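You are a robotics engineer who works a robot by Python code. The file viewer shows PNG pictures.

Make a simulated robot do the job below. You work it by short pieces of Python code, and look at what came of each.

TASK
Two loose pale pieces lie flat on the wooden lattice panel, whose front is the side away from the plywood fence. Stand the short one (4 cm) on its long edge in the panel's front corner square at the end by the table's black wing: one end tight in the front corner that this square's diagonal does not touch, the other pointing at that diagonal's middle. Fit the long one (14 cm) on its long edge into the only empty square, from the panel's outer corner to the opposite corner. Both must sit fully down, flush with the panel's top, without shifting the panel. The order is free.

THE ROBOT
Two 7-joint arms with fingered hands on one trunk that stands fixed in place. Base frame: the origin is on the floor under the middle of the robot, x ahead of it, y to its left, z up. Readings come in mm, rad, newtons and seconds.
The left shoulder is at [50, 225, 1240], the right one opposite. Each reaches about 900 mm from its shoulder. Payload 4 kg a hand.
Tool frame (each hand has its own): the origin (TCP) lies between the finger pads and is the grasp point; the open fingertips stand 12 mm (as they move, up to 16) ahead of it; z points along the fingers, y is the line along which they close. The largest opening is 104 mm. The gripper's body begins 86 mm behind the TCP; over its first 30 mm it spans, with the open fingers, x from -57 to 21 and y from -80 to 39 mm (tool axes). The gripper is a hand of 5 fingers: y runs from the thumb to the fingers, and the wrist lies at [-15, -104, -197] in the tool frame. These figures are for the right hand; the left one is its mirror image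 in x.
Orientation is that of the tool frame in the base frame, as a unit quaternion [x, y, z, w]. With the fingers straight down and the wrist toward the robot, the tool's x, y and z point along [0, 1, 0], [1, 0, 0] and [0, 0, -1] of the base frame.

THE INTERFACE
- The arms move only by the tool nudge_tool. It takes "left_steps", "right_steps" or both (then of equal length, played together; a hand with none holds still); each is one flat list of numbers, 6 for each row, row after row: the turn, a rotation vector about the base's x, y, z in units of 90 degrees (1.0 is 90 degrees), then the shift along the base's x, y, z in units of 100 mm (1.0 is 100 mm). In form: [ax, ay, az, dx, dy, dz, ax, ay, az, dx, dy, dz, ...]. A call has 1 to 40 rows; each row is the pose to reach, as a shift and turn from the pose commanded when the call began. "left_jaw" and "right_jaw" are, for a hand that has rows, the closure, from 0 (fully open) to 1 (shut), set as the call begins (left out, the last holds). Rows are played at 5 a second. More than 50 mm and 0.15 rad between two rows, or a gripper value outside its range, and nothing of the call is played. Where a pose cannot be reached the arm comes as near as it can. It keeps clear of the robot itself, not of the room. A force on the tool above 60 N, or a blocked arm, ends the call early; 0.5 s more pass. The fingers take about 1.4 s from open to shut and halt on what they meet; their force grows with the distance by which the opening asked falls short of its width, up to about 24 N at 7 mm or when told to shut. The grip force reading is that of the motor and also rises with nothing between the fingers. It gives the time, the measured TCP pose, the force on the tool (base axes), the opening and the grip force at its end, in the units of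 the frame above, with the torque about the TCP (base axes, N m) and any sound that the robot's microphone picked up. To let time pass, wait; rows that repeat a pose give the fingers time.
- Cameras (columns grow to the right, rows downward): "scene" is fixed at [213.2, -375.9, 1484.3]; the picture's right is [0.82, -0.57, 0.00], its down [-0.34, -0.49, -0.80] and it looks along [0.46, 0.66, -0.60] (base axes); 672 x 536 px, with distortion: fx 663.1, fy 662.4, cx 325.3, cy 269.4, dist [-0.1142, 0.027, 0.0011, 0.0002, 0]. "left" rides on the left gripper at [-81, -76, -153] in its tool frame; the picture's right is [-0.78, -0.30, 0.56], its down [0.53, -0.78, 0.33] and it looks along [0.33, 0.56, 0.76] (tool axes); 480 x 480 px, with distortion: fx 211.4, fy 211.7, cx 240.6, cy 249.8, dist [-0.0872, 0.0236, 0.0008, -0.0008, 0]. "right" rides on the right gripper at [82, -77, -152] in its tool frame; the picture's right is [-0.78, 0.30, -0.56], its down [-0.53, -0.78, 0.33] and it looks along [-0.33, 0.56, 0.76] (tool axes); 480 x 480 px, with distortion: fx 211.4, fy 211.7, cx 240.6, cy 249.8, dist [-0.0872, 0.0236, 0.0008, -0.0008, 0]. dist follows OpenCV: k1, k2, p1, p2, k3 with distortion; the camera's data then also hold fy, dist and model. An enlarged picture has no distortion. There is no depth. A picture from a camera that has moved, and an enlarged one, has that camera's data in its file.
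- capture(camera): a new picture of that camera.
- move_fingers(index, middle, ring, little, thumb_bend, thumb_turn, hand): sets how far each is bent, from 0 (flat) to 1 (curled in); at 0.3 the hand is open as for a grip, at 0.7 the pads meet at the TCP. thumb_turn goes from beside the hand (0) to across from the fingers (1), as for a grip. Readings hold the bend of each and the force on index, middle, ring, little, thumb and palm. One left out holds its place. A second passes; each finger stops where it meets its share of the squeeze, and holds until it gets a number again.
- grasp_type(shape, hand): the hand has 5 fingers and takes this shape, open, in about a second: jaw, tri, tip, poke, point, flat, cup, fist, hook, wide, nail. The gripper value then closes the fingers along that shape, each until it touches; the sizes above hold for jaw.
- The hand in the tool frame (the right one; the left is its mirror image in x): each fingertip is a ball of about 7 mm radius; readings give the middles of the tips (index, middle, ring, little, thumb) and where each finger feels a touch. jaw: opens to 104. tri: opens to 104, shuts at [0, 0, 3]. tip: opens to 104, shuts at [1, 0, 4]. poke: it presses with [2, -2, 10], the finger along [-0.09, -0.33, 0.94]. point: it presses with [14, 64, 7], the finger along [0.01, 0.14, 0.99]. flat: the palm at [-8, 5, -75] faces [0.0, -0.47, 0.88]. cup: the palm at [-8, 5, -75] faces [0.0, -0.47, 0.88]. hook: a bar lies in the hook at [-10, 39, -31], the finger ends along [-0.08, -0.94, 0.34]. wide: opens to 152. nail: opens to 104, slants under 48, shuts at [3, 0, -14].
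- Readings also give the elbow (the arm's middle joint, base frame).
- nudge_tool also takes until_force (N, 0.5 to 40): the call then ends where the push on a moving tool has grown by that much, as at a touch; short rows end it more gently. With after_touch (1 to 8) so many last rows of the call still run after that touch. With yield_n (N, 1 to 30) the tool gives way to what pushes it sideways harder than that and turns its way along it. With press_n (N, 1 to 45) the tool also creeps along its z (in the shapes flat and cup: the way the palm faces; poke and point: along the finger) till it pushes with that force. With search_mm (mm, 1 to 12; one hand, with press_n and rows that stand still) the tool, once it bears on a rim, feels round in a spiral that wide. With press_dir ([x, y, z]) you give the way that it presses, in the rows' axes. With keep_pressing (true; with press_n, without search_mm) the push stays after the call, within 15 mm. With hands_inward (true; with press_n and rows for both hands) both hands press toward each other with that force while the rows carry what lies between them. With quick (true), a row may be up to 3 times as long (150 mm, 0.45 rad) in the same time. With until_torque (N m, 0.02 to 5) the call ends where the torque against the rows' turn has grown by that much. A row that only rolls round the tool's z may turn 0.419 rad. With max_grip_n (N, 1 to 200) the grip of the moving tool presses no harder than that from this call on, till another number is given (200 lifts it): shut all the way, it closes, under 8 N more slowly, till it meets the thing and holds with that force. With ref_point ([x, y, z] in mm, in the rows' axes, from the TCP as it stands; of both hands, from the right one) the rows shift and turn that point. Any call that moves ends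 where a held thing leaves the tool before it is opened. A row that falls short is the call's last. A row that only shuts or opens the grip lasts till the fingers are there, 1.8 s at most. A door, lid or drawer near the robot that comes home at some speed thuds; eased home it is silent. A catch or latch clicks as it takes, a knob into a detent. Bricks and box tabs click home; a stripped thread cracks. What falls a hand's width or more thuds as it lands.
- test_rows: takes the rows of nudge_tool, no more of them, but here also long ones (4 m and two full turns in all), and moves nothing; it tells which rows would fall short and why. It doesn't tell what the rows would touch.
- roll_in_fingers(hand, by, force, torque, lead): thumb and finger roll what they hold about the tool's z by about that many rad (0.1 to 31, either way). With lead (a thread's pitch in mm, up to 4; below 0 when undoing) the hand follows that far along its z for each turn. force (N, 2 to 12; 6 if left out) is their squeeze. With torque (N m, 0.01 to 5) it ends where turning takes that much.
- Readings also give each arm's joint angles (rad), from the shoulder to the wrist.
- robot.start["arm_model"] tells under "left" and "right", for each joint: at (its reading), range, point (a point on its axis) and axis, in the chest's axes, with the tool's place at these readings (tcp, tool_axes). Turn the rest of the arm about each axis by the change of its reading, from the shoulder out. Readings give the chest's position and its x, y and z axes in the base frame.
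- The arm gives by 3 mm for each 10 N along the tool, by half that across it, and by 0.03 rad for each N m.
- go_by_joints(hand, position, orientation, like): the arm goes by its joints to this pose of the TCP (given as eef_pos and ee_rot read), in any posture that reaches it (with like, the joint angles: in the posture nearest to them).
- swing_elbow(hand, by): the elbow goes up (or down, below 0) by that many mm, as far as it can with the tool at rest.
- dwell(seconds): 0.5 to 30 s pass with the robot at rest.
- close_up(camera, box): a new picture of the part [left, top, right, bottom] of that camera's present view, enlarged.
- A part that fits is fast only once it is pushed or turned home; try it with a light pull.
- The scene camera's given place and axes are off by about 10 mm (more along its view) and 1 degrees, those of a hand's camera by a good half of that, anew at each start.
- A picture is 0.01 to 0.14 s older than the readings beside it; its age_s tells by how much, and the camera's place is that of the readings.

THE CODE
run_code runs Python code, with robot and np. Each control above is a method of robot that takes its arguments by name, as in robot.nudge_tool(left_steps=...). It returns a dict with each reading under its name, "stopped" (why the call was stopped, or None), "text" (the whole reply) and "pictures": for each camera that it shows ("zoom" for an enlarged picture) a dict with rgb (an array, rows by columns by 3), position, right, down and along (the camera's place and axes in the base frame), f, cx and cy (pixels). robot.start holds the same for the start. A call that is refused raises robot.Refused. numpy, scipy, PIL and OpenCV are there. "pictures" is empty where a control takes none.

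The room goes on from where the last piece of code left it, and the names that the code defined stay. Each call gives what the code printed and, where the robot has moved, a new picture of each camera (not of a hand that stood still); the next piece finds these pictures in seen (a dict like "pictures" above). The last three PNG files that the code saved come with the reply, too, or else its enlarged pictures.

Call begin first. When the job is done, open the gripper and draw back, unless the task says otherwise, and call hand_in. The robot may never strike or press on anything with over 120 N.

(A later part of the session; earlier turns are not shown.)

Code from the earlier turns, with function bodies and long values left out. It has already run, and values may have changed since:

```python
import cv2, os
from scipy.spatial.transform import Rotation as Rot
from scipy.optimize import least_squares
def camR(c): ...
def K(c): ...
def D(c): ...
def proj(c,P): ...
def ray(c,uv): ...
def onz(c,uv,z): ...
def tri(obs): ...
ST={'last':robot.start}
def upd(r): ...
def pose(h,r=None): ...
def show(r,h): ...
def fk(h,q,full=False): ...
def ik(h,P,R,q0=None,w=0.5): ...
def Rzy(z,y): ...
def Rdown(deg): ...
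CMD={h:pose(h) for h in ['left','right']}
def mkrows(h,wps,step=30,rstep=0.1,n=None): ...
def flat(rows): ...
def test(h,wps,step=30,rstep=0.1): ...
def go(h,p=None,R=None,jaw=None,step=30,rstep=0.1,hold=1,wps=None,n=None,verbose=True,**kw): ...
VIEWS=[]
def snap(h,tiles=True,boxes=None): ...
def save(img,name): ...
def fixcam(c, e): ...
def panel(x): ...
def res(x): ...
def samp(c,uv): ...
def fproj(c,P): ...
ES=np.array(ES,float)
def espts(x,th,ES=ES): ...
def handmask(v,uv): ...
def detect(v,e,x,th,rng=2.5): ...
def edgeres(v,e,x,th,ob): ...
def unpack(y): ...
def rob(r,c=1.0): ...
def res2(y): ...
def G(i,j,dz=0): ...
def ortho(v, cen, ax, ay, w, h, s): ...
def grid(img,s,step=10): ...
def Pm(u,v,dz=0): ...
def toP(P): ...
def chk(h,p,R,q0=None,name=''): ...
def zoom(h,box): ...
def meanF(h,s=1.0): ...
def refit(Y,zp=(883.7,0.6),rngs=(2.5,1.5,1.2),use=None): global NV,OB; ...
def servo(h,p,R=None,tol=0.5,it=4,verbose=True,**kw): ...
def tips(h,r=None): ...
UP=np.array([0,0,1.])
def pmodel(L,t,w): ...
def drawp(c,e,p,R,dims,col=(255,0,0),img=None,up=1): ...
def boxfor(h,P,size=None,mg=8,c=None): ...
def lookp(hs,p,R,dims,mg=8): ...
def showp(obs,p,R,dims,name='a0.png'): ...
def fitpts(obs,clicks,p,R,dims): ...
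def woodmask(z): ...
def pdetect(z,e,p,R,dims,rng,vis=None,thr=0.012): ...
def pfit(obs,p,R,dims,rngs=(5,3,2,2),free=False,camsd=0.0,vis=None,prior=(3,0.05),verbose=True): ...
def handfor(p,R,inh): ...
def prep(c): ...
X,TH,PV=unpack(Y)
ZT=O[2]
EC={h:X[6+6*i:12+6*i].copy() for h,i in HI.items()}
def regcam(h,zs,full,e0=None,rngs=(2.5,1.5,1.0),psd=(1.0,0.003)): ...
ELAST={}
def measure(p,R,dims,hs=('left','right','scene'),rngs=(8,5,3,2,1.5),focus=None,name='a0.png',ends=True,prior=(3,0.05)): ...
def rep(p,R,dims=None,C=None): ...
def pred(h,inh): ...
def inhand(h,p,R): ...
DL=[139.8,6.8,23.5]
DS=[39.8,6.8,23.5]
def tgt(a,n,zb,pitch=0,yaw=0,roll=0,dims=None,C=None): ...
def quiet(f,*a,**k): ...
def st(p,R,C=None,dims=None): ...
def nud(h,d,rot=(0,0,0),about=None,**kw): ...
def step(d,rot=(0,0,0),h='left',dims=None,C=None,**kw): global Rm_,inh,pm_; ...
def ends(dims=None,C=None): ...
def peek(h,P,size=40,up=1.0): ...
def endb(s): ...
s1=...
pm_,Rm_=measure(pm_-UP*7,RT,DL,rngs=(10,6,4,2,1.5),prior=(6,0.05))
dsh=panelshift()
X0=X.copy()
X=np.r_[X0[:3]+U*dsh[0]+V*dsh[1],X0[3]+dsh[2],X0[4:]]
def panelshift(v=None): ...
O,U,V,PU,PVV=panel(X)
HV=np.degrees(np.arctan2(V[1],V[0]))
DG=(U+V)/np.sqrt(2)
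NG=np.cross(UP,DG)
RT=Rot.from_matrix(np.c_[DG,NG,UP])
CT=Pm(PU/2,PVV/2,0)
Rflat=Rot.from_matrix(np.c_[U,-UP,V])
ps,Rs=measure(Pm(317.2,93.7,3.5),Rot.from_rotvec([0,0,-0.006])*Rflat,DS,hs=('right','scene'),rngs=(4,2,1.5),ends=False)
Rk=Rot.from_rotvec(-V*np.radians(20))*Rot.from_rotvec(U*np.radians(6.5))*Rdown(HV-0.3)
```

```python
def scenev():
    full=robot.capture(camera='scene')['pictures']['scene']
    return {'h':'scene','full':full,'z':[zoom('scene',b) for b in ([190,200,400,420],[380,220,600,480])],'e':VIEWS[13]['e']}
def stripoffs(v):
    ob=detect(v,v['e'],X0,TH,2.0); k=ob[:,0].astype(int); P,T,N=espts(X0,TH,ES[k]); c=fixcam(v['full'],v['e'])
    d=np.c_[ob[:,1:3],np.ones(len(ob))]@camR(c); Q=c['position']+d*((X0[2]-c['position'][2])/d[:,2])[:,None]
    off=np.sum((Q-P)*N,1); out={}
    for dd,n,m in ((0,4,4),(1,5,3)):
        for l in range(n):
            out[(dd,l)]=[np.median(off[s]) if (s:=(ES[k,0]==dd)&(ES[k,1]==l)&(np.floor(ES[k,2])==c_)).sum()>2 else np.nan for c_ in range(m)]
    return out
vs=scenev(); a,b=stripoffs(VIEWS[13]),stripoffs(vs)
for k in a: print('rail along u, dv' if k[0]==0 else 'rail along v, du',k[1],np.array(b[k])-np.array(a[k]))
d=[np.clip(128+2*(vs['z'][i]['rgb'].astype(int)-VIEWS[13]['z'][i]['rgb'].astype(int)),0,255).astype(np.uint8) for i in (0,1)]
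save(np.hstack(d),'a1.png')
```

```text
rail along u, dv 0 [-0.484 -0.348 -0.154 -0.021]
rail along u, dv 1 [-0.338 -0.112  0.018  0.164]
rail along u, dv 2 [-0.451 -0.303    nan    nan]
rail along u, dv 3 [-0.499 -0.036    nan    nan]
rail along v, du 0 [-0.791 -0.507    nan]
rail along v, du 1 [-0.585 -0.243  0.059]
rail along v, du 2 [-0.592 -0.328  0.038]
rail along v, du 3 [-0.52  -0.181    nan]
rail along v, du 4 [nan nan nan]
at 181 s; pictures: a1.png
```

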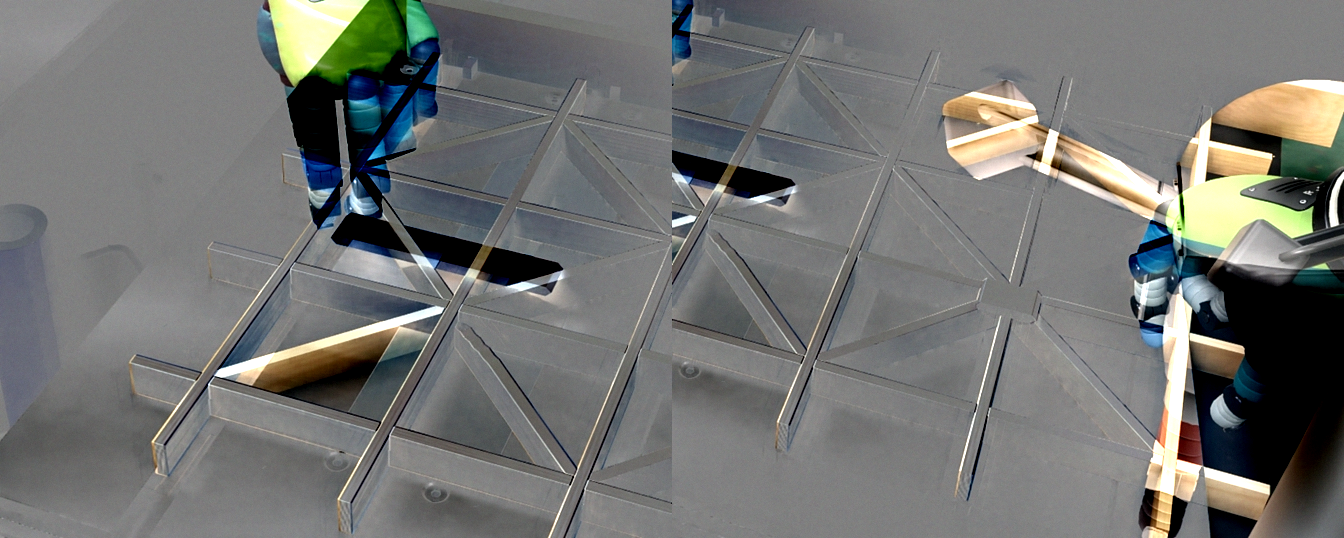

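```python
def panel(x):
    a=x[3]; b=a+(x[24] if len(x)>24 else 0)
    return x[:3],np.array([np.cos(a),np.sin(a),0]),np.array([-np.sin(b),np.cos(b),0]),x[4],x[5]
def panelshift(v=None,setit=False):
    global X,O,U,V,HV,DG,NG,RT,CT,CS
    v=v or scenev(); e=VIEWS[13]['e']; d=np.zeros(4); _,U0,V0,_,_=panel(X0)
    mk=lambda d:np.r_[X0[:3]+U0*d[0]+V0*d[1],X0[3]+d[2],X0[4:24],d[3]-d[2]]
    for rng in (2.5,1.5,1.0):
        ob=detect(v,e,mk(d),TH,rng)
        s=least_squares(lambda d:rob(edgeres(v,e,mk(d),TH,ob)/(0.1*rng)),d,x_scale=[1,1,.003,.003]); d=s.x
    print('panel since start: u,v mm, turn of u-rails, v-rails mrad',d*[1,1,1e3,1e3],len(ob),'med %.3f'%(np.median(np.abs(s.fun))*0.1))
    if setit:
        X=mk(d); O,U,V,_,_=panel(X); HV=np.degrees(np.arctan2(V[1],V[0]))
        DG=(U+V)/np.linalg.norm(U+V); NG=np.cross(UP,DG); RT=Rot.from_matrix(np.c_[DG,NG,UP]); CT=Pm(PU/2,PVV/2,0); CS=Pm(3*PU+TH/2,TH/2,0)
    return d
panelshift(vs,setit=True)
ps,Rs=measure(Pm(317.2,93.7,3.5),Rot.from_rotvec([0,0,-0.006])*Rflat,DS,hs=('right','scene'),rngs=(4,2,1.5),ends=False); print(toP(ps),(Rs*Rflat.inv()).as_rotvec())
go('right',[690,-230,1000],Rdown(80),hold=1)
r=upd(robot.grasp_type(shape='tip',hand='left'))
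def pinchpose(mid,R): return mid-R.apply([0,-0.4,3.7]),R
pk=ps-U*11.5; pk[2]=ZT+5.6
wl=[(np.array([620,150,1010.]),Rdown(-35)),pinchpose(pk+UP*80,Rk),pinchpose(pk+UP*22,Rk)]
test('left',wl)
r=go('left',wps=wl,jaw=0.70,hold=4,max_grip_n=5); print(r['left_joint angles'],[toP(t) for t in tips('left')])
save(np.hstack([peek('left',ps,100),peek('right',ps,80)]),'a1.png')
```

```text
panel since start: u,v mm, turn of u-rails, v-rails mrad [-0.772 -0.526  1.549 -3.032] 228 med 0.023
right reg n 106 med 0.052 de [-0.381  0.187 -0.177 -0.527  0.213  0.906]
scene reg n 122 med 0.022 de [-0.05   0.113  0.796 -0.17  -0.229  0.1  ]
[317.679  95.801   3.073] [-0.003 -0.003 -0.014]
right t 182.3 stop: None pos [ 689.7 -229.6  999.8] err [-0.3  0.4 -0.2] rerr [ 0.004 -0.004  0.   ] F [0.1, 0.3, -0.9] open 41.5 gf 0.0 [0.1, 0.0, 0.0, 0.0, 0.0, 0.1]
   > right joints allow a turn about the tool's z of: [3.316, -0.175]
every row is in reach
left fingertips at the last pose, as now bent (base frame): [[791.0, 43.0, 918.0], [725.0, 26.0, 951.0], [710.0, 39.0, 957.0], [702.0, 49.0, 959.0], [698.0, -23.0, 907.0]]
left t 189.8 stop: None pos [743.6  13.  915.1] err [-0.551  1.258  0.448] rerr [-0.006  0.004 -0.004] F [0.0, 0.6, 0.9] open 32.0 gf 0.1 [0.0, 0.0, 0.1, 0.1, 0.0, 0.0]
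   > left joints allow a turn about the tool's z of: [1.222, -0.873]
[0.93, 0.003, -0.827, 1.051, -0.021, -1.257, 1.473] [array([304.592, 118.227,  30.465]), array([305.869,  72.39 ,  25.781])]
at 190 s; pictures: scene, right, left, a0.png, a1.png
```

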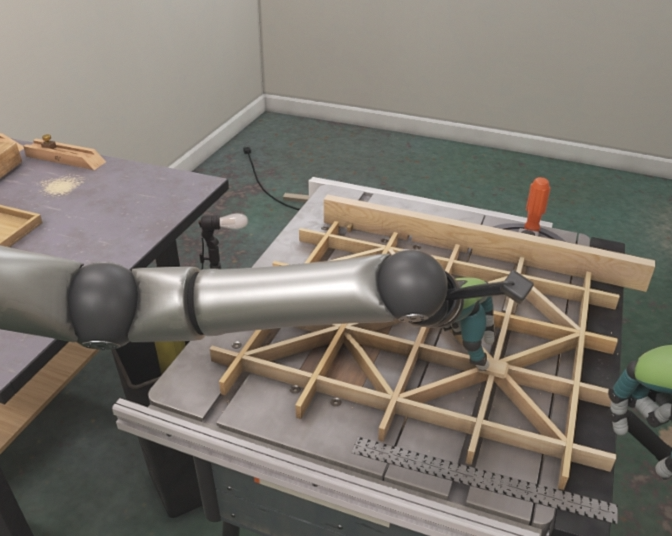

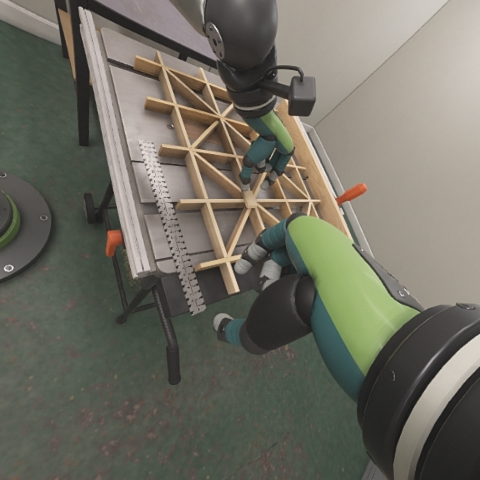

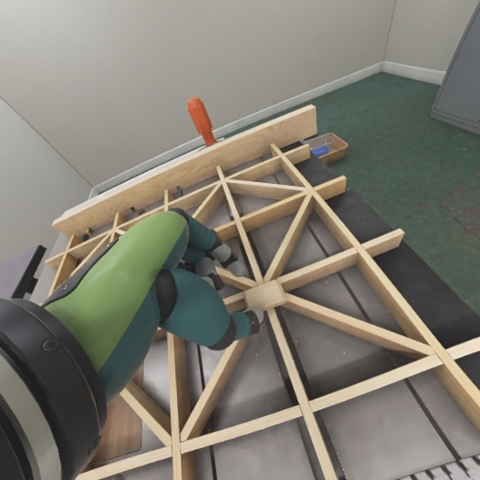

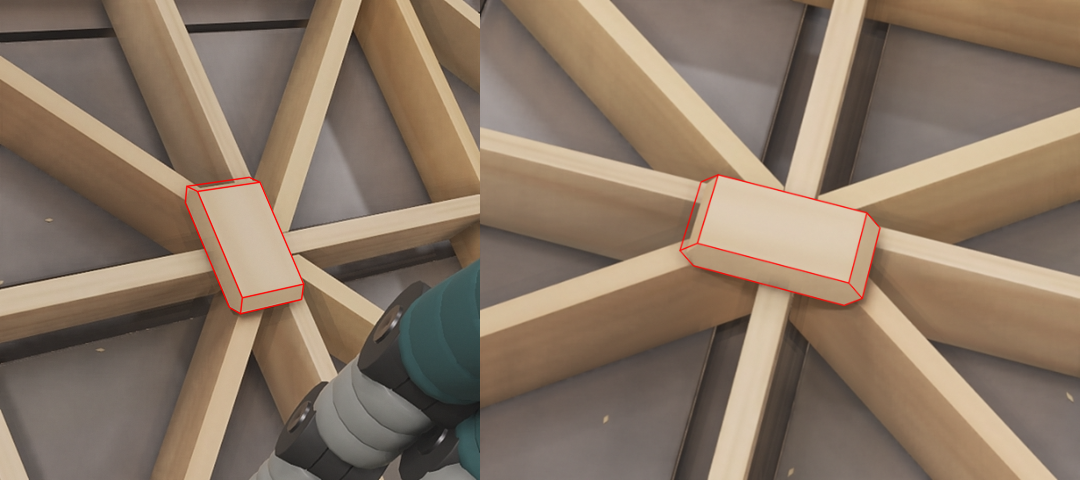

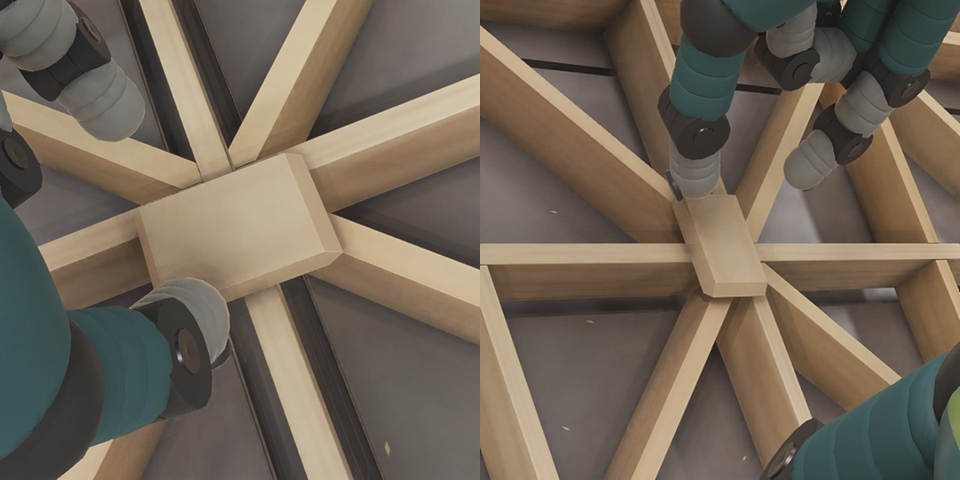

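```python
def toP(P): return np.linalg.solve(np.c_[U,V,UP],np.array(P)-O)
def regs(hs,cen):
    out={}
    for h in hs:
        full=robot.capture(camera=h)['pictures'][h]
        wide=zoom(h,boxfor(h,[cen],size=240,c=full)); z=zoom(h,boxfor(h,[cen],size=90 if h!='scene' else 70,c=full))
        e,n,md=regcam(h,[wide,z],full); ELAST[h]=e; out[h]=(z,e); print(h,'reg',n,'%.3f'%md,(e-EC[h])*[1,1,1,1e3,1e3,1e3])
    return out
def showballs(rg,balls,rad=(7,8.3),name='a1.png',up=1.6):
    ims=[]
    for h,(z,e) in rg.items():
        k=up*480/z['rgb'].shape[0]; im=cv2.resize(z['rgb'],None,fx=k,fy=k,interpolation=cv2.INTER_CUBIC); c=fixcam(z,e)
        for B,rr in zip(balls,rad):
            d=B-c['position']; d/=np.linalg.norm(d); a=np.cross(d,UP); a/=np.linalg.norm(a); b=np.cross(d,a); t=np.linspace(0,2*np.pi,36)[:,None]
            for q in (fproj(c,B+rr*(a*np.cos(t)+b*np.sin(t)))[0]+0.5)*k-0.5: cv2.circle(im,tuple((q*16).astype(int)),16,(255,0,0),-1,cv2.LINE_AA,4)
        ims.append(im)
    save(np.hstack(ims),name)
print(toP(ps))
r=go('left',*pinchpose(pk+UP*4,Rk),jaw=0.735,step=4,hold=4,until_force=2); print([toP(t) for t in tips('left')],r['left_fingertips'])
rg=regs(['left','right'],ps-U*5); showballs(rg,tips('left'))
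```

```text
[317.247  94.348   3.073]
left t 191.8 stop: None pos [744.2  12.2 895.6] err [ 0.049  0.458 -1.052] rerr [-0.006  0.004 -0.004] F [0.0, 1.2, -0.3] open 29.8 gf 0.1 [0.1, 0.0, 0.0, 0.0, 0.1, 0.1]
   > left joints allow a turn about the tool's z of: [1.222, -0.698]
[array([305.059, 115.241,  10.35 ]), array([305.937,  72.785,   6.793])] [[-0.2, 20.3, 4.1], [9.5, -3.1, -47.3], [25.3, -6.8, -54.9], [35.2, -8.5, -60.5], [0.0, -22.3, 3.2]]
left reg 53 0.055 [ 0.069  0.566 -0.257 -1.161 -0.897 -1.012]
right reg 86 0.051 [-0.501  0.551  0.909 -1.535  0.04  -0.002]
at 192 s; pictures: scene, left, a1.png
```

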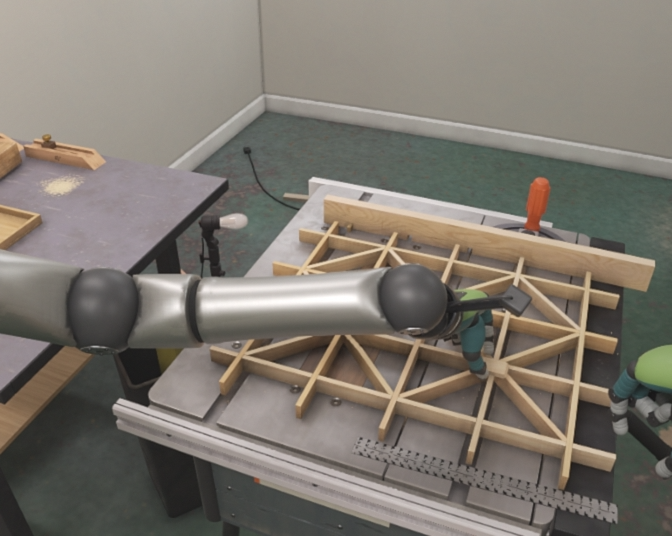

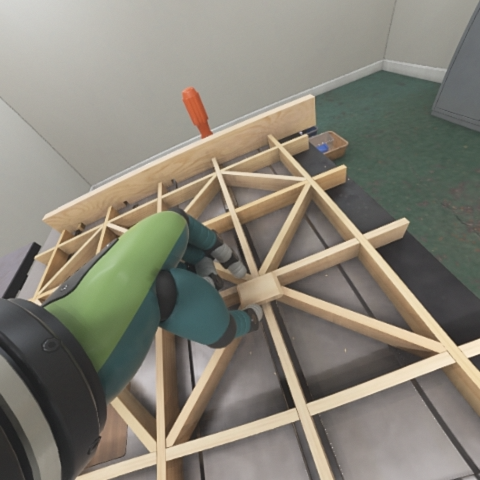

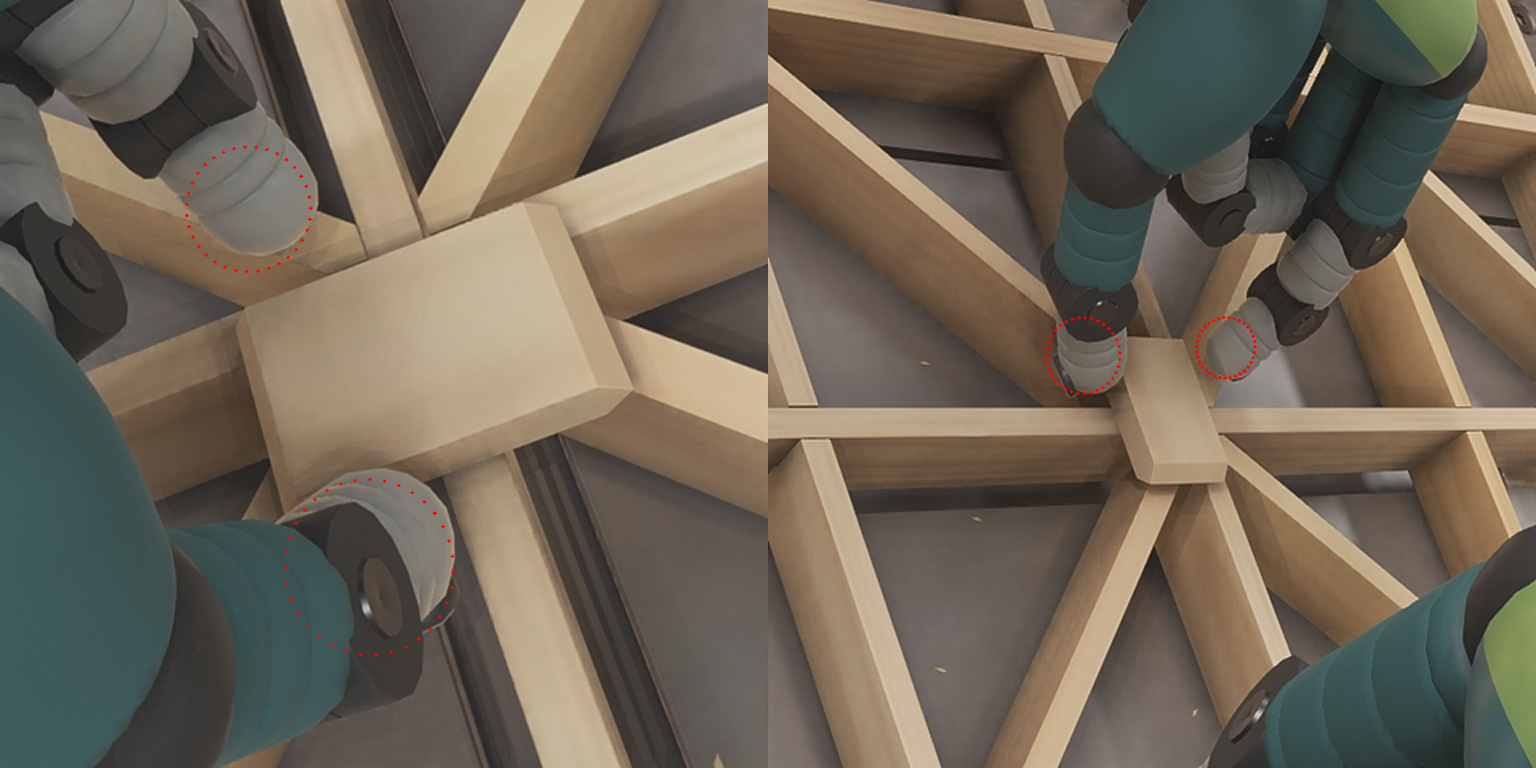

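```python
r=go('left',CMD['left'][0]-V*1.5-UP*1.0,hold=4,verbose=False)
for i in range(9):
    ff=r['left_finger forces']; print(i,[toP(t) for t in tips('left')],ff,r['left_mean force'],r.get('left_touch'))
    if max(ff)>0.25: break
    r=go('left',CMD['left'][0]-UP*0.6,hold=4,verbose=False)
rg=regs(['left','right'],ps-U*5); showballs(rg,tips('left'))
```

```text
0 [array([306.338, 113.907,  10.35 ]), array([307.216,  71.451,   6.793])] [0.0, 0.1, 0.1, 0.1, 0.1, 0.1] [-0.06, -0.21, 0.12] None
1 [array([305.469, 114.38 ,   9.355]), array([306.309,  71.924,   5.788])] [0.0, 0.0, 0.0, 0.1, 0.1, 0.0] [-0.35, -0.12, -0.05] None
2 [array([305.356, 114.438,   9.463]), array([306.236,  71.984,   5.871])] [0.0, 0.0, 0.1, 0.1, 0.1, 0.0] [0.05, -0.16, 0.22] None
3 [array([306.226, 113.874,   8.7  ]), array([307.045,  71.408,   5.245])] [0.1, 0.1, 0.1, 0.0, 0.0, 0.1] [-0.09, 0.21, 0.1] None
4 [array([306.132, 115.739,   8.676]), array([306.982,  73.287,   5.071])] [0.0, 0.0, 0.0, 0.0, 0.1, 0.1] [-0.03, 0.1, -0.12] None
5 [array([306.216, 115.683,   8.776]), array([307.065,  73.231,   5.171])] [0.1, 0.1, 0.0, 0.0, 0.0, 0.0] [0.08, 0.13, -0.23] None
6 [array([306.619, 115.857,   8.353]), array([307.268,  73.067,   5.043])] [2.1, 0.0, 0.0, 0.1, 0.1, 0.1] [-0.19, -0.06, 1.24] [[4.5, 21.2, 11.8], None, None, None, None]
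left reg 57 0.058 [-0.576 -0.01  -1.074 -0.648 -0.934 -1.906]
right reg 87 0.047 [-0.488  0.334  0.795 -0.982 -0.058 -0.027]
at 200 s; pictures: scene, left, a1.png
```

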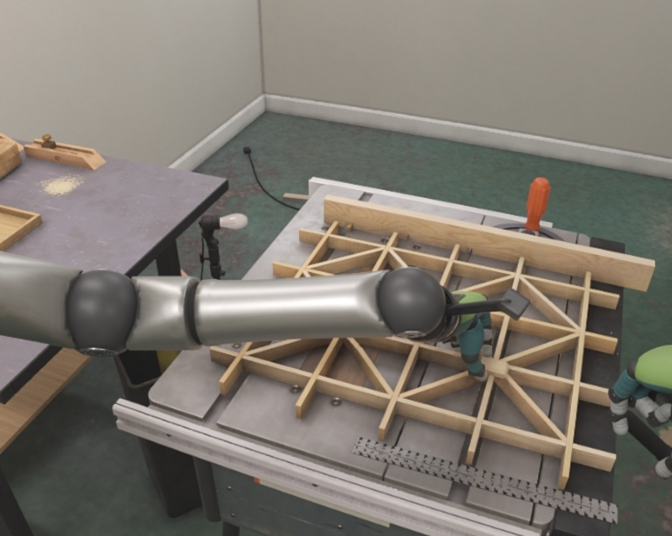

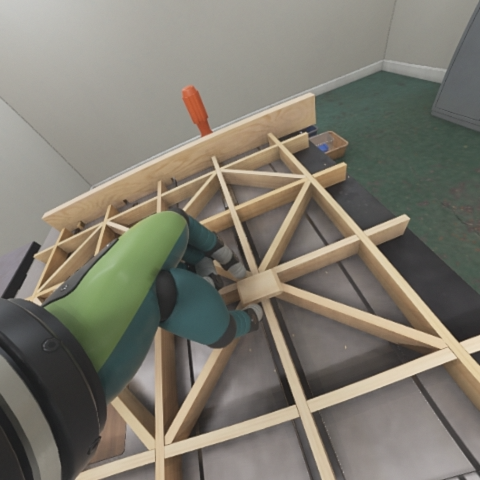

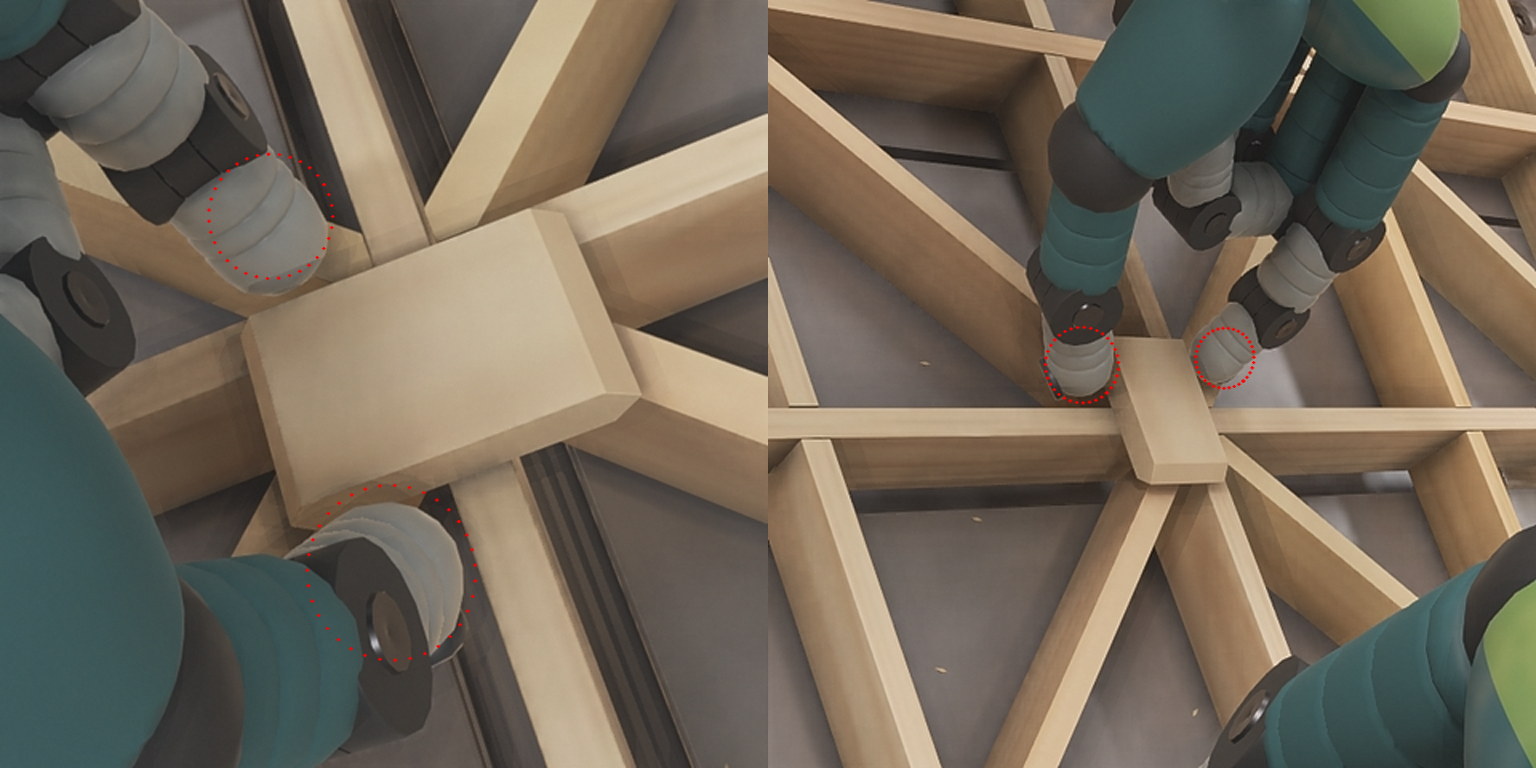

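```python
for i in range(4):
    r=go('left',CMD['left'][0]+UP*0.4,hold=4,verbose=False); print(r['left_finger forces'],r['left_mean force'])
    if max(r['left_finger forces'])<0.3: break
r=go('left',jaw=1.0,hold=8,max_grip_n=4)
print([toP(t) for t in tips('left')],r['left_fingertips'],r['left_mean force'],r.get('left_touch'))
rg=regs(['left','right'],ps-U*5); showballs(rg,tips('left'))
ps2,Rs2,_,_=pfit([(h,z,e) for h,(z,e) in rg.items()],ps,Rs,DS,rngs=(10,6,4,2,1.5),camsd=0.05); print(toP(ps2),np.degrees((Rs2*Rflat.inv()).as_rotvec()))
```

```text
[1.5, 0.0, 0.1, 0.1, 0.0, 0.1] [-0.58, 0.34, 1.29]
[0.3, 0.1, 0.0, 0.1, 0.0, 0.1] [-0.27, -0.14, 0.74]
[0.2, 0.1, 0.0, 0.0, 0.1, 0.0] [0.05, -0.11, 0.13]
left t 205.6 stop: None pos [743.   12.1 892.7] err [ 0.099  1.187 -0.552] rerr [-0.006  0.004 -0.004] F [-0.3, -0.3, 0.7] open 19.1 gf 3.7 [3.9, 0.1, 0.0, 0.0, 3.9, 0.1]
   > left joints allow a turn about the tool's z of: [1.222, -0.698]
[array([304.583, 110.232,   6.822]), array([305.829,  75.616,   4.403])] [[-0.1, 16.3, 4.3], [7.8, -3.4, -54.8], [24.4, -6.9, -61.6], [36.5, -7.6, -67.8], [-0.6, -18.4, 3.3]] [-0.01, -0.06, 0.31] [[-0.3, 11.1, 4.8], None, None, None, [-0.1, -13.1, 3.5]]
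left reg 57 0.062 [-0.946  0.267 -0.939 -1.393 -1.926 -1.385]
right reg 91 0.047 [-0.662  0.267  0.735 -0.918 -0.201 -0.034]
n [84, 37] med px 0.15 dims [39.8  6.8 23.5] sd [0.063 0.066 0.097 0.003 0.003 0.002] de [-0.04  -0.103 -0.011 -0.104  0.036  0.011]
[317.367  92.763   3.734] [ 0.522 -1.164  0.46 ]
at 206 s; pictures: scene, left, a1.png
```

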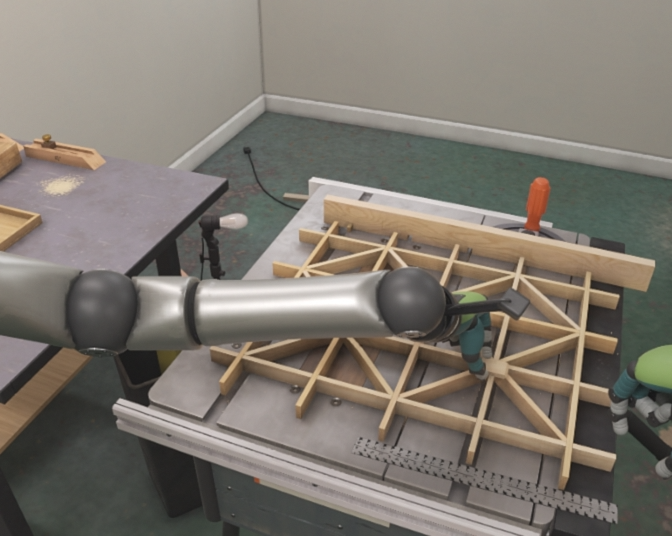

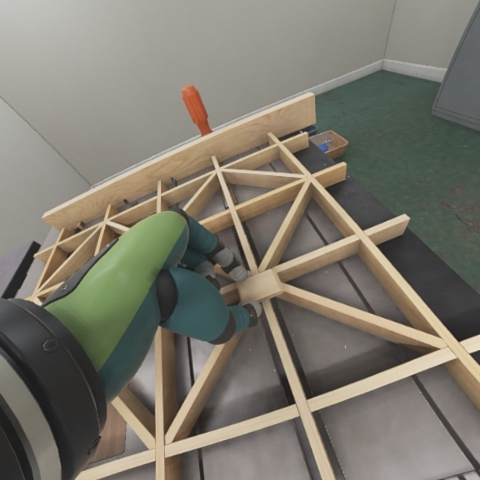

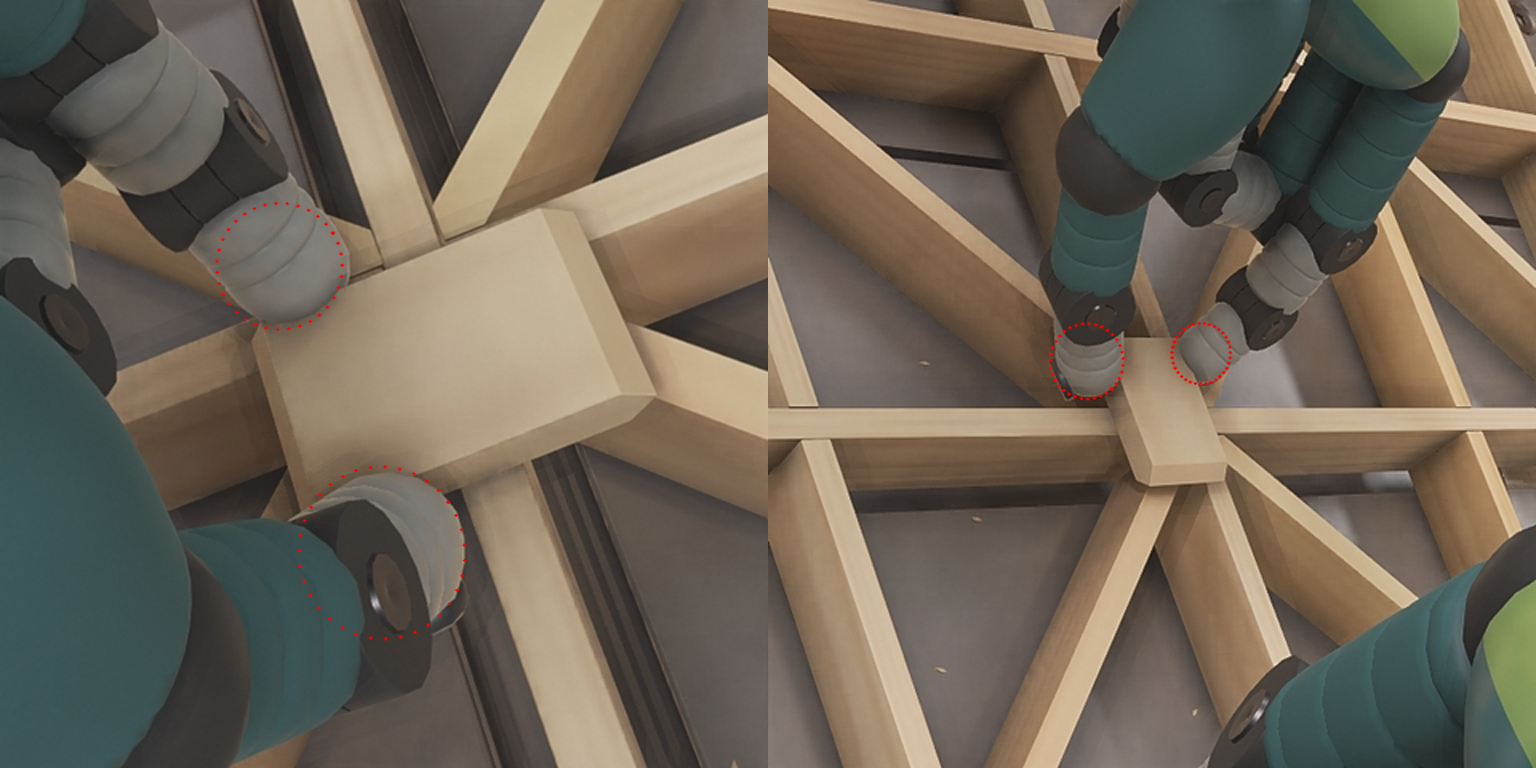

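```python
r=go('left',jaw=1.0,hold=3,max_grip_n=6)
inA=inhand('left',ps2,Rs2); print(inA[0],inA[1].as_matrix().T)
r=go('left',CMD['left'][0]+UP*10,step=2,hold=5); print(r['left_touch'])
p_,R_=measure(*pred('left',inA),DS,rngs=(8,5,3,2,1.5),ends=False); inA=inhand('left',p_,R_); print(toP(p_),inA[0],inA[1].as_matrix().T)
panelshift()
```

```text
left t 206.5 stop: None pos [743.   12.  892.8] err [ 0.099  1.087 -0.452] rerr [-0.006  0.004 -0.004] F [-0.9, 0.5, 0.3] open 17.7 gf 6.0 [5.7, 0.0, 0.0, 0.1, 5.8, 0.0]
   > left joints allow a turn about the tool's z of: [1.222, -0.698]
[-10.08   -1.113   9.945] [[-0.941 -0.025  0.337]
 [ 0.338 -0.086  0.937]
 [ 0.005  0.996  0.09 ]]
left t 208.6 stop: None pos [745.2  11.1 904. ] err [2.299 0.187 0.748] rerr [-0.004  0.003 -0.003] F [-0.5, -0.7, -0.5] open 17.6 gf 5.7 [5.8, 0.0, 0.0, 0.0, 5.8, 0.0]
   > left joints allow a turn about the tool's z of: [1.222, -0.873]
[[-0.4, 12.3, 5.9], None, None, None, [0.3, -11.9, 4.0]]
left reg n 67 med 0.073 de [-0.73   1.753 -0.59  -1.038 -1.552 -0.14 ]
right reg n 81 med 0.043 de [-0.485  0.139  0.728 -0.564 -0.112  0.195]
scene reg n 94 med 0.026 de [-0.229  0.272  1.163 -0.288 -0.406  0.323]
[318.361  93.729  13.37 ] [-10.887  -0.224  10.733] [[-0.939 -0.015  0.344]
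 [ 0.343 -0.103  0.934]
 [ 0.021  0.995  0.102]]
panel since start: u,v mm, turn of u-rails, v-rails mrad [-0.688 -0.548  1.677 -2.678] 144 med 0.022
at 209 s; pictures: scene, left, a0.png
```

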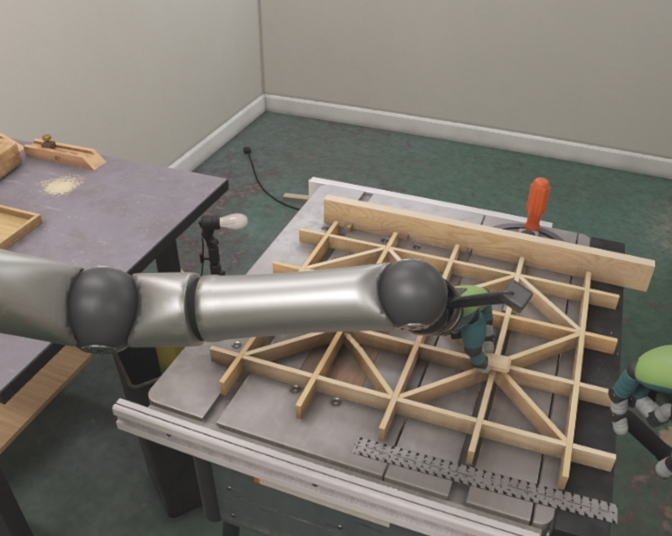

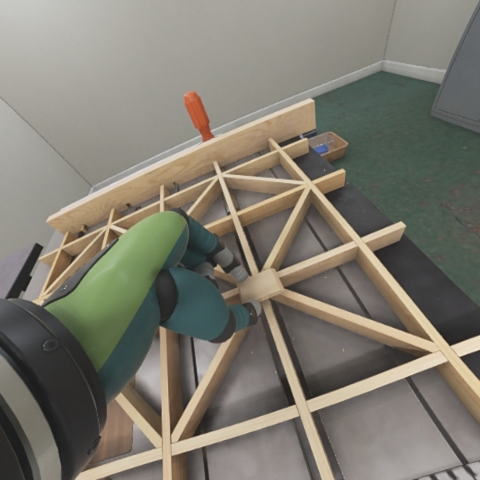

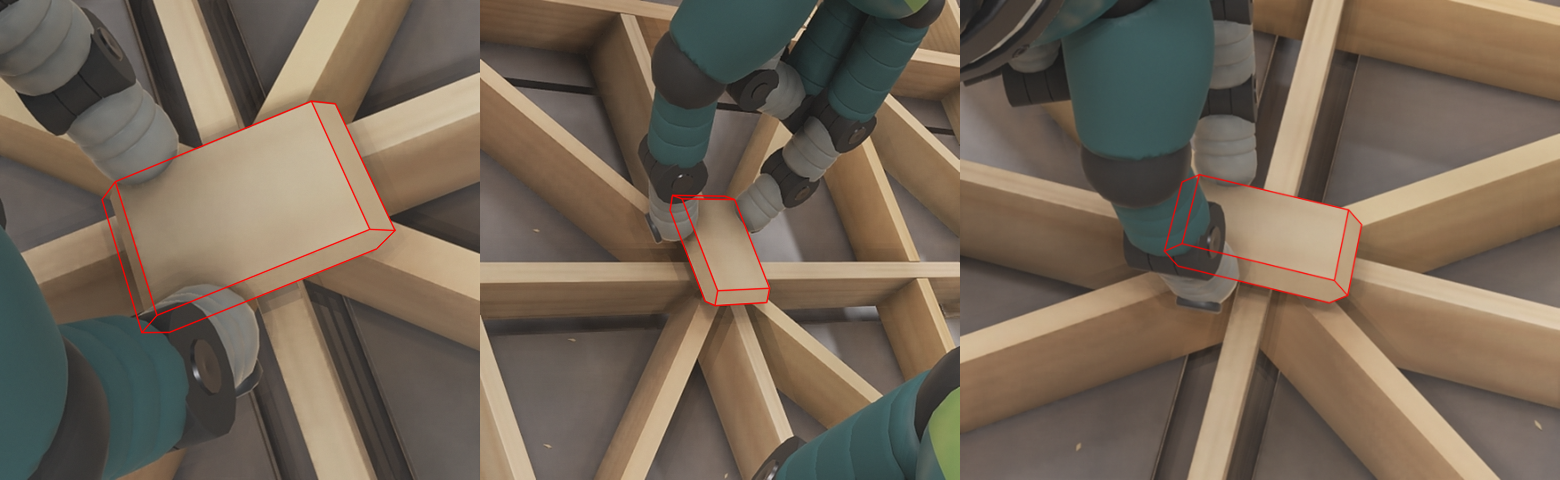

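```python
e0=p_+R_.apply([-18,0,0]); e1=p_+R_.apply([18,0,0])
z=ST['obs'][0][1]
save(np.hstack([peek('left',e0,45),peek('left',e1,45),peek('right',p_,40)]),'a1.png')
save(np.vstack([np.hstack([ortho(VIEWS[k],panel(X0)[0]+U*317.2+V*93.7+UP*3.5,U,V,50,40,9) for k in ks]) for ks in ((8,9,12),(2,5,13))]),'a2.png')
```

```text
at 209 s; pictures: a1.png, a2.png
```

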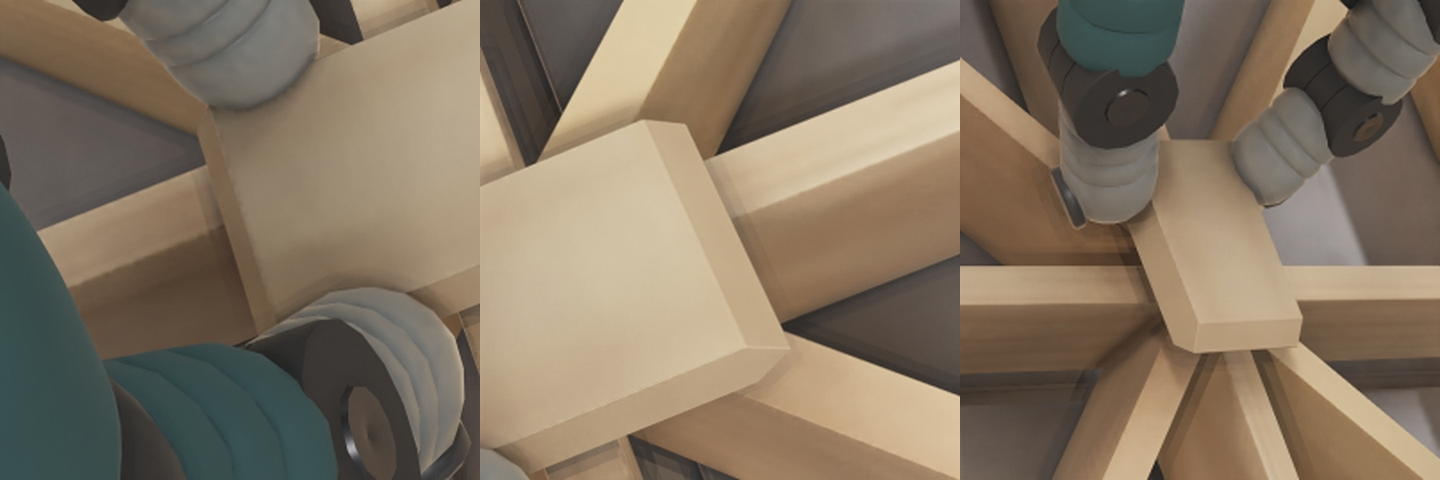

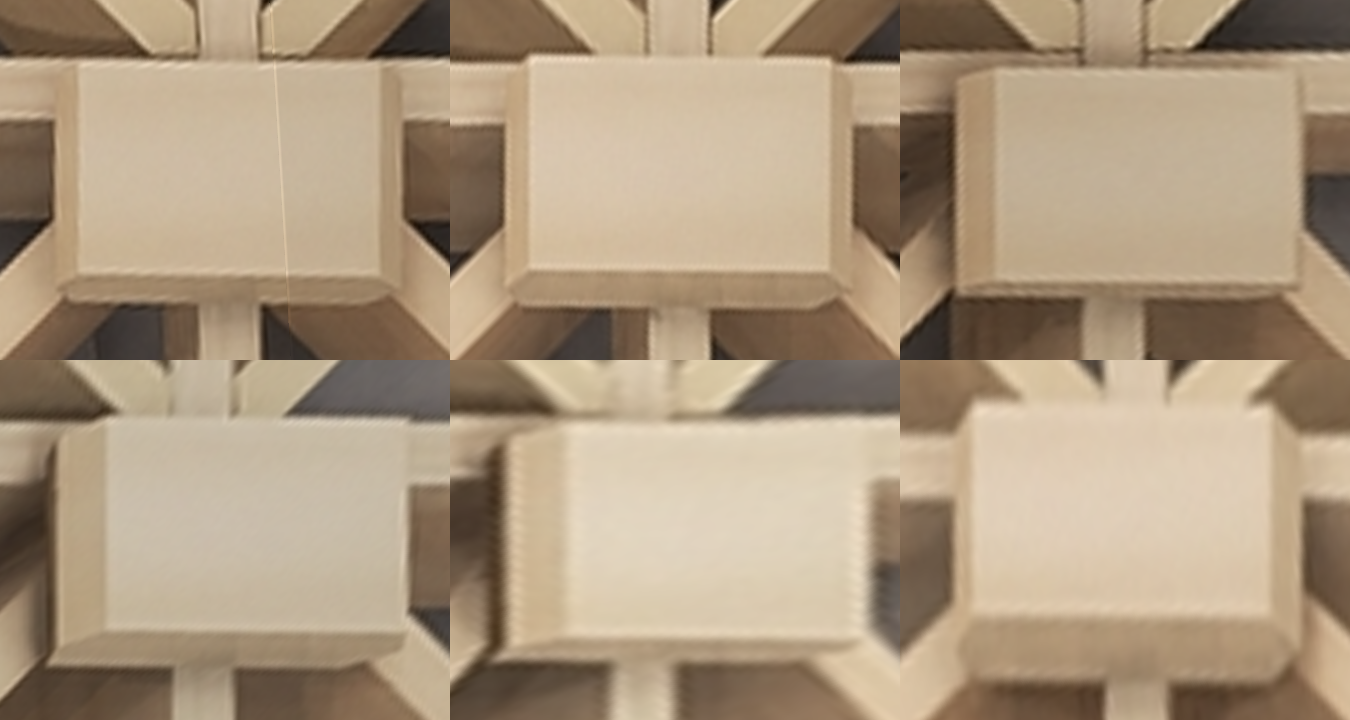

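```python
BEV=[3.4]
def pmodel(L,t,w):
    c=BEV[0]
    hx=[(L/2,0),(L/2-c,t/2),(-L/2+c,t/2),(-L/2,0),(-L/2+c,-t/2),(L/2-c,-t/2)]
    Vt=np.array([(x,y,w/2) for x,y in hx]+[(x,y,-w/2) for x,y in hx])
    a,b=np.array([t/2,c])/np.hypot(t/2,c); Ns=np.array([(a,b,0),(0,1,0),(-a,b,0),(-a,-b,0),(0,-1,0),(a,-b,0)])
    E=[]
    for i in range(6):
        j=(i+1)%6
        E+=[(i,j,Ns[i],np.array([0,0,1.])),(i+6,j+6,Ns[i],np.array([0,0,-1.])),(i,i+6,Ns[i],Ns[i-1])]
    return Vt,E
O0,U0,V0,_,_=panel(X0)
obs=[(VIEWS[k]['h'],z,VIEWS[k]['e']) for k in (1,8,9,12,2,13) for z in VIEWS[k]['z']]
for c in (2.6,2.8,3.0):
    BEV[0]=c
    a,b,ds,_=pfit(obs,O0+U0*317.2+V0*93.7+UP*3.5,Rot.from_matrix(np.c_[U0,-UP,V0]),[33+2*c,6.8,23.5],rngs=(3,2,1.5),free=True,verbose=False); print(c,ds,a[2]-ZT)
BEV[0]=2.8; DS=[38.6,6.8,23.5]
p_,R_=measure(p_-U*0.0,R_,DS,rngs=(8,5,3,2,1.5),ends=False); inA=inhand('left',p_,R_); print(toP(p_),inA[0],inA[1].as_matrix().T)
# piece axes at the pass: x to the right, z up, y toward the robot
def passpose(hdg,P):
    a=np.radians(hdg); f=np.array([np.cos(a),np.sin(a),0]); l=np.cross(UP,f); return np.array(P,float),Rot.from_matrix(np.c_[-l,f,UP]),f,l
print(R_.as_matrix().T, CMD['left'][1].as_matrix().T)
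for hdg,P in ((0,[610,0,1060]),(15,[620,20,1060]),(25,[630,40,1060])):
    pp,Rpp,f,l=passpose(hdg,P); ph,Rh=handfor(pp,Rpp,inA); print(Rh.as_matrix().T)
    chk('left',ph,Rh,[1.0,0.3,-1.7,1.6,-1.3,-1.5,2.0]); chk('right',pp-l*11+UP*12,Rdown(hdg),VIEWS[8]['q'])
```

```text
2.6 [38.035  6.637 23.601] 3.6358580885989795
2.8 [38.596  6.684 23.573] 3.6488274596878227
3.0 [39.08   6.703 23.549] 3.65192455209899
left reg n 66 med 0.068 de [-0.74   1.78  -0.597 -1.347 -1.555 -0.067]
right reg n 80 med 0.045 de [-0.538  0.029  0.943 -0.638 -0.049  0.133]
scene reg n 96 med 0.025 de [-0.196  0.273  1.186 -0.272 -0.336  0.239]
[318.707  93.82   13.267] [-11.176  -0.155  10.957] [[-0.95  -0.035  0.309]
 [ 0.311 -0.102  0.945]
 [-0.002  0.994  0.108]]
[[ 0.55  -0.835  0.032]
 [ 0.023 -0.023 -0.999]
 [ 0.835  0.55   0.007]] [[-0.517  0.785 -0.341]
 [ 0.808  0.579  0.108]
 [ 0.283 -0.22  -0.934]]
[[ 0.311  0.95  -0.002]
 [-0.102  0.035  0.994]
 [ 0.945 -0.309  0.108]]
 left [ 1.046  0.468 -1.783  1.574 -1.442 -1.458  2.294] err 0.0 0.000 margin 0.55 elbow [ 326.  365. 1075.] wrist [432.  86. 934.]
 right [ 1.309  0.301 -1.14   1.622  0.72  -1.654  1.086] err 0.0 0.000 margin 0.35 elbow [ 381. -312. 1160.] wrist [ 506.  -26. 1269.]
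[[ 0.055  0.998 -0.002]
 [-0.108  0.008  0.994]
 [ 0.993 -0.054  0.108]]
 left [ 0.987  0.41  -1.71   1.556 -1.374 -1.576  2.053] err 0.0 0.000 margin 0.43 elbow [ 323.  346. 1056.] wrist [426.  57. 934.]
 right [ 1.321  0.297 -1.139  1.55   0.82  -1.482  0.829] err 0.0 0.000 margin 0.52 elbow [ 382. -310. 1164.] wrist [ 526.  -32. 1269.]
[[-0.119  0.993 -0.002]
 [-0.108 -0.011  0.994]
 [ 0.987  0.119  0.108]]
 left [ 0.962  0.37  -1.665  1.512 -1.342 -1.658  1.93 ] err 0.0 0.000 margin 0.35 elbow [ 323.  333. 1047.] wrist [433.  42. 934.]
 right [ 1.332  0.26  -1.134  1.455  0.899 -1.381  0.63 ] err 0.0 0.000 margin 0.63 elbow [ 386. -298. 1167.] wrist [ 546.  -28. 1269.]
at 209 s; pictures: a0.png
```

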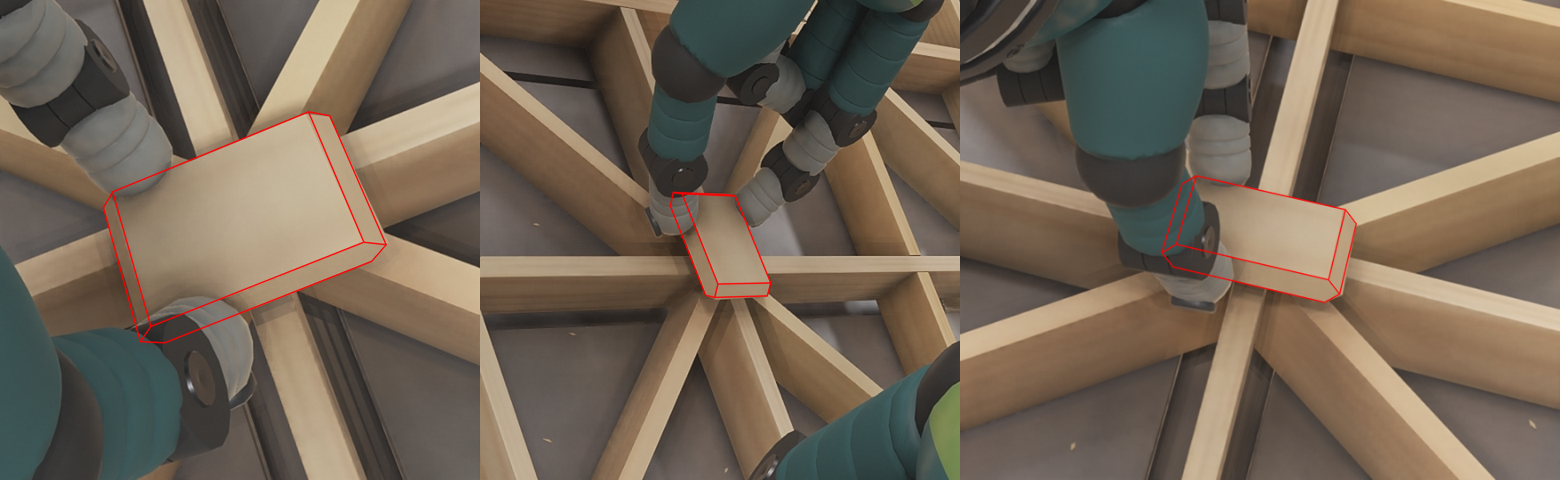

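```python
DS=[38.6,6.7,23.5]
pp,Rpp,FW,LF=passpose(0,[615,0,1085]); ph,Rh=handfor(pp,Rpp,inA)
p0,R0=CMD['left']; rv=(Rh*R0.inv()).as_rotvec()
wl=[(p0+UP*30,R0),(p0+np.array([-40,10,110]),Rot.from_rotvec(rv*0.15)*R0),(ph+np.array([20,0,-15]),Rot.from_rotvec(rv*0.65)*R0),(ph,Rh)]
test('left',wl,step=15,rstep=0.06); print(len(mkrows('left',wl,15,0.06)))
r=go('left',wps=wl,step=15,rstep=0.06,hold=3); print(r['left_joint angles'],r['left_touch'])
wr=[(np.array([640,-150,1130.]),Rdown(40)),(pp-LF*70+UP*75,Rdown(0))]
test('right',wr)
r=go('right',wps=wr,jaw=0.78,hold=4,max_grip_n=5); print(r['right_joint angles'])
```

```text
every row is in reach
left fingertips at the last pose, as now bent (base frame): [[611.0, 13.0, 1100.0], [557.0, 40.0, 1075.0], [555.0, 58.0, 1073.0], [555.0, 71.0, 1071.0], [613.0, 11.0, 1066.0]]
32
left t 213.9 stop: stopped in row 25 (left hand): the held thing left the tool; the commanded pose is now the measured one pos [ 626.5   13.8 1069.6] err [ 18.388  -0.215 -14.349] rerr [-0.152  0.484  0.143] F [-0.7, -0.5, -0.6] open 1.8 gf 0.1 [0.0, 0.0, 0.0, 0.0, 0.1, 0.0]
   > left joints allow a turn about the tool's z of: [2.618, -1.571]
   > heard: thud
   > stopped in row 25 (left hand): the held thing left the tool; the commanded pose is now the measured one
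Traceback (most recent call last):
  File "code60", line 7, in <module>
    r=go('left',wps=wl,step=15,rstep=0.06,hold=3); print(r['left_joint angles'],r['left_touch'])
                                                                                ~^^^^^^^^^^^^^^
KeyError: 'left_touch'
at 214 s; pictures: scene, left
```

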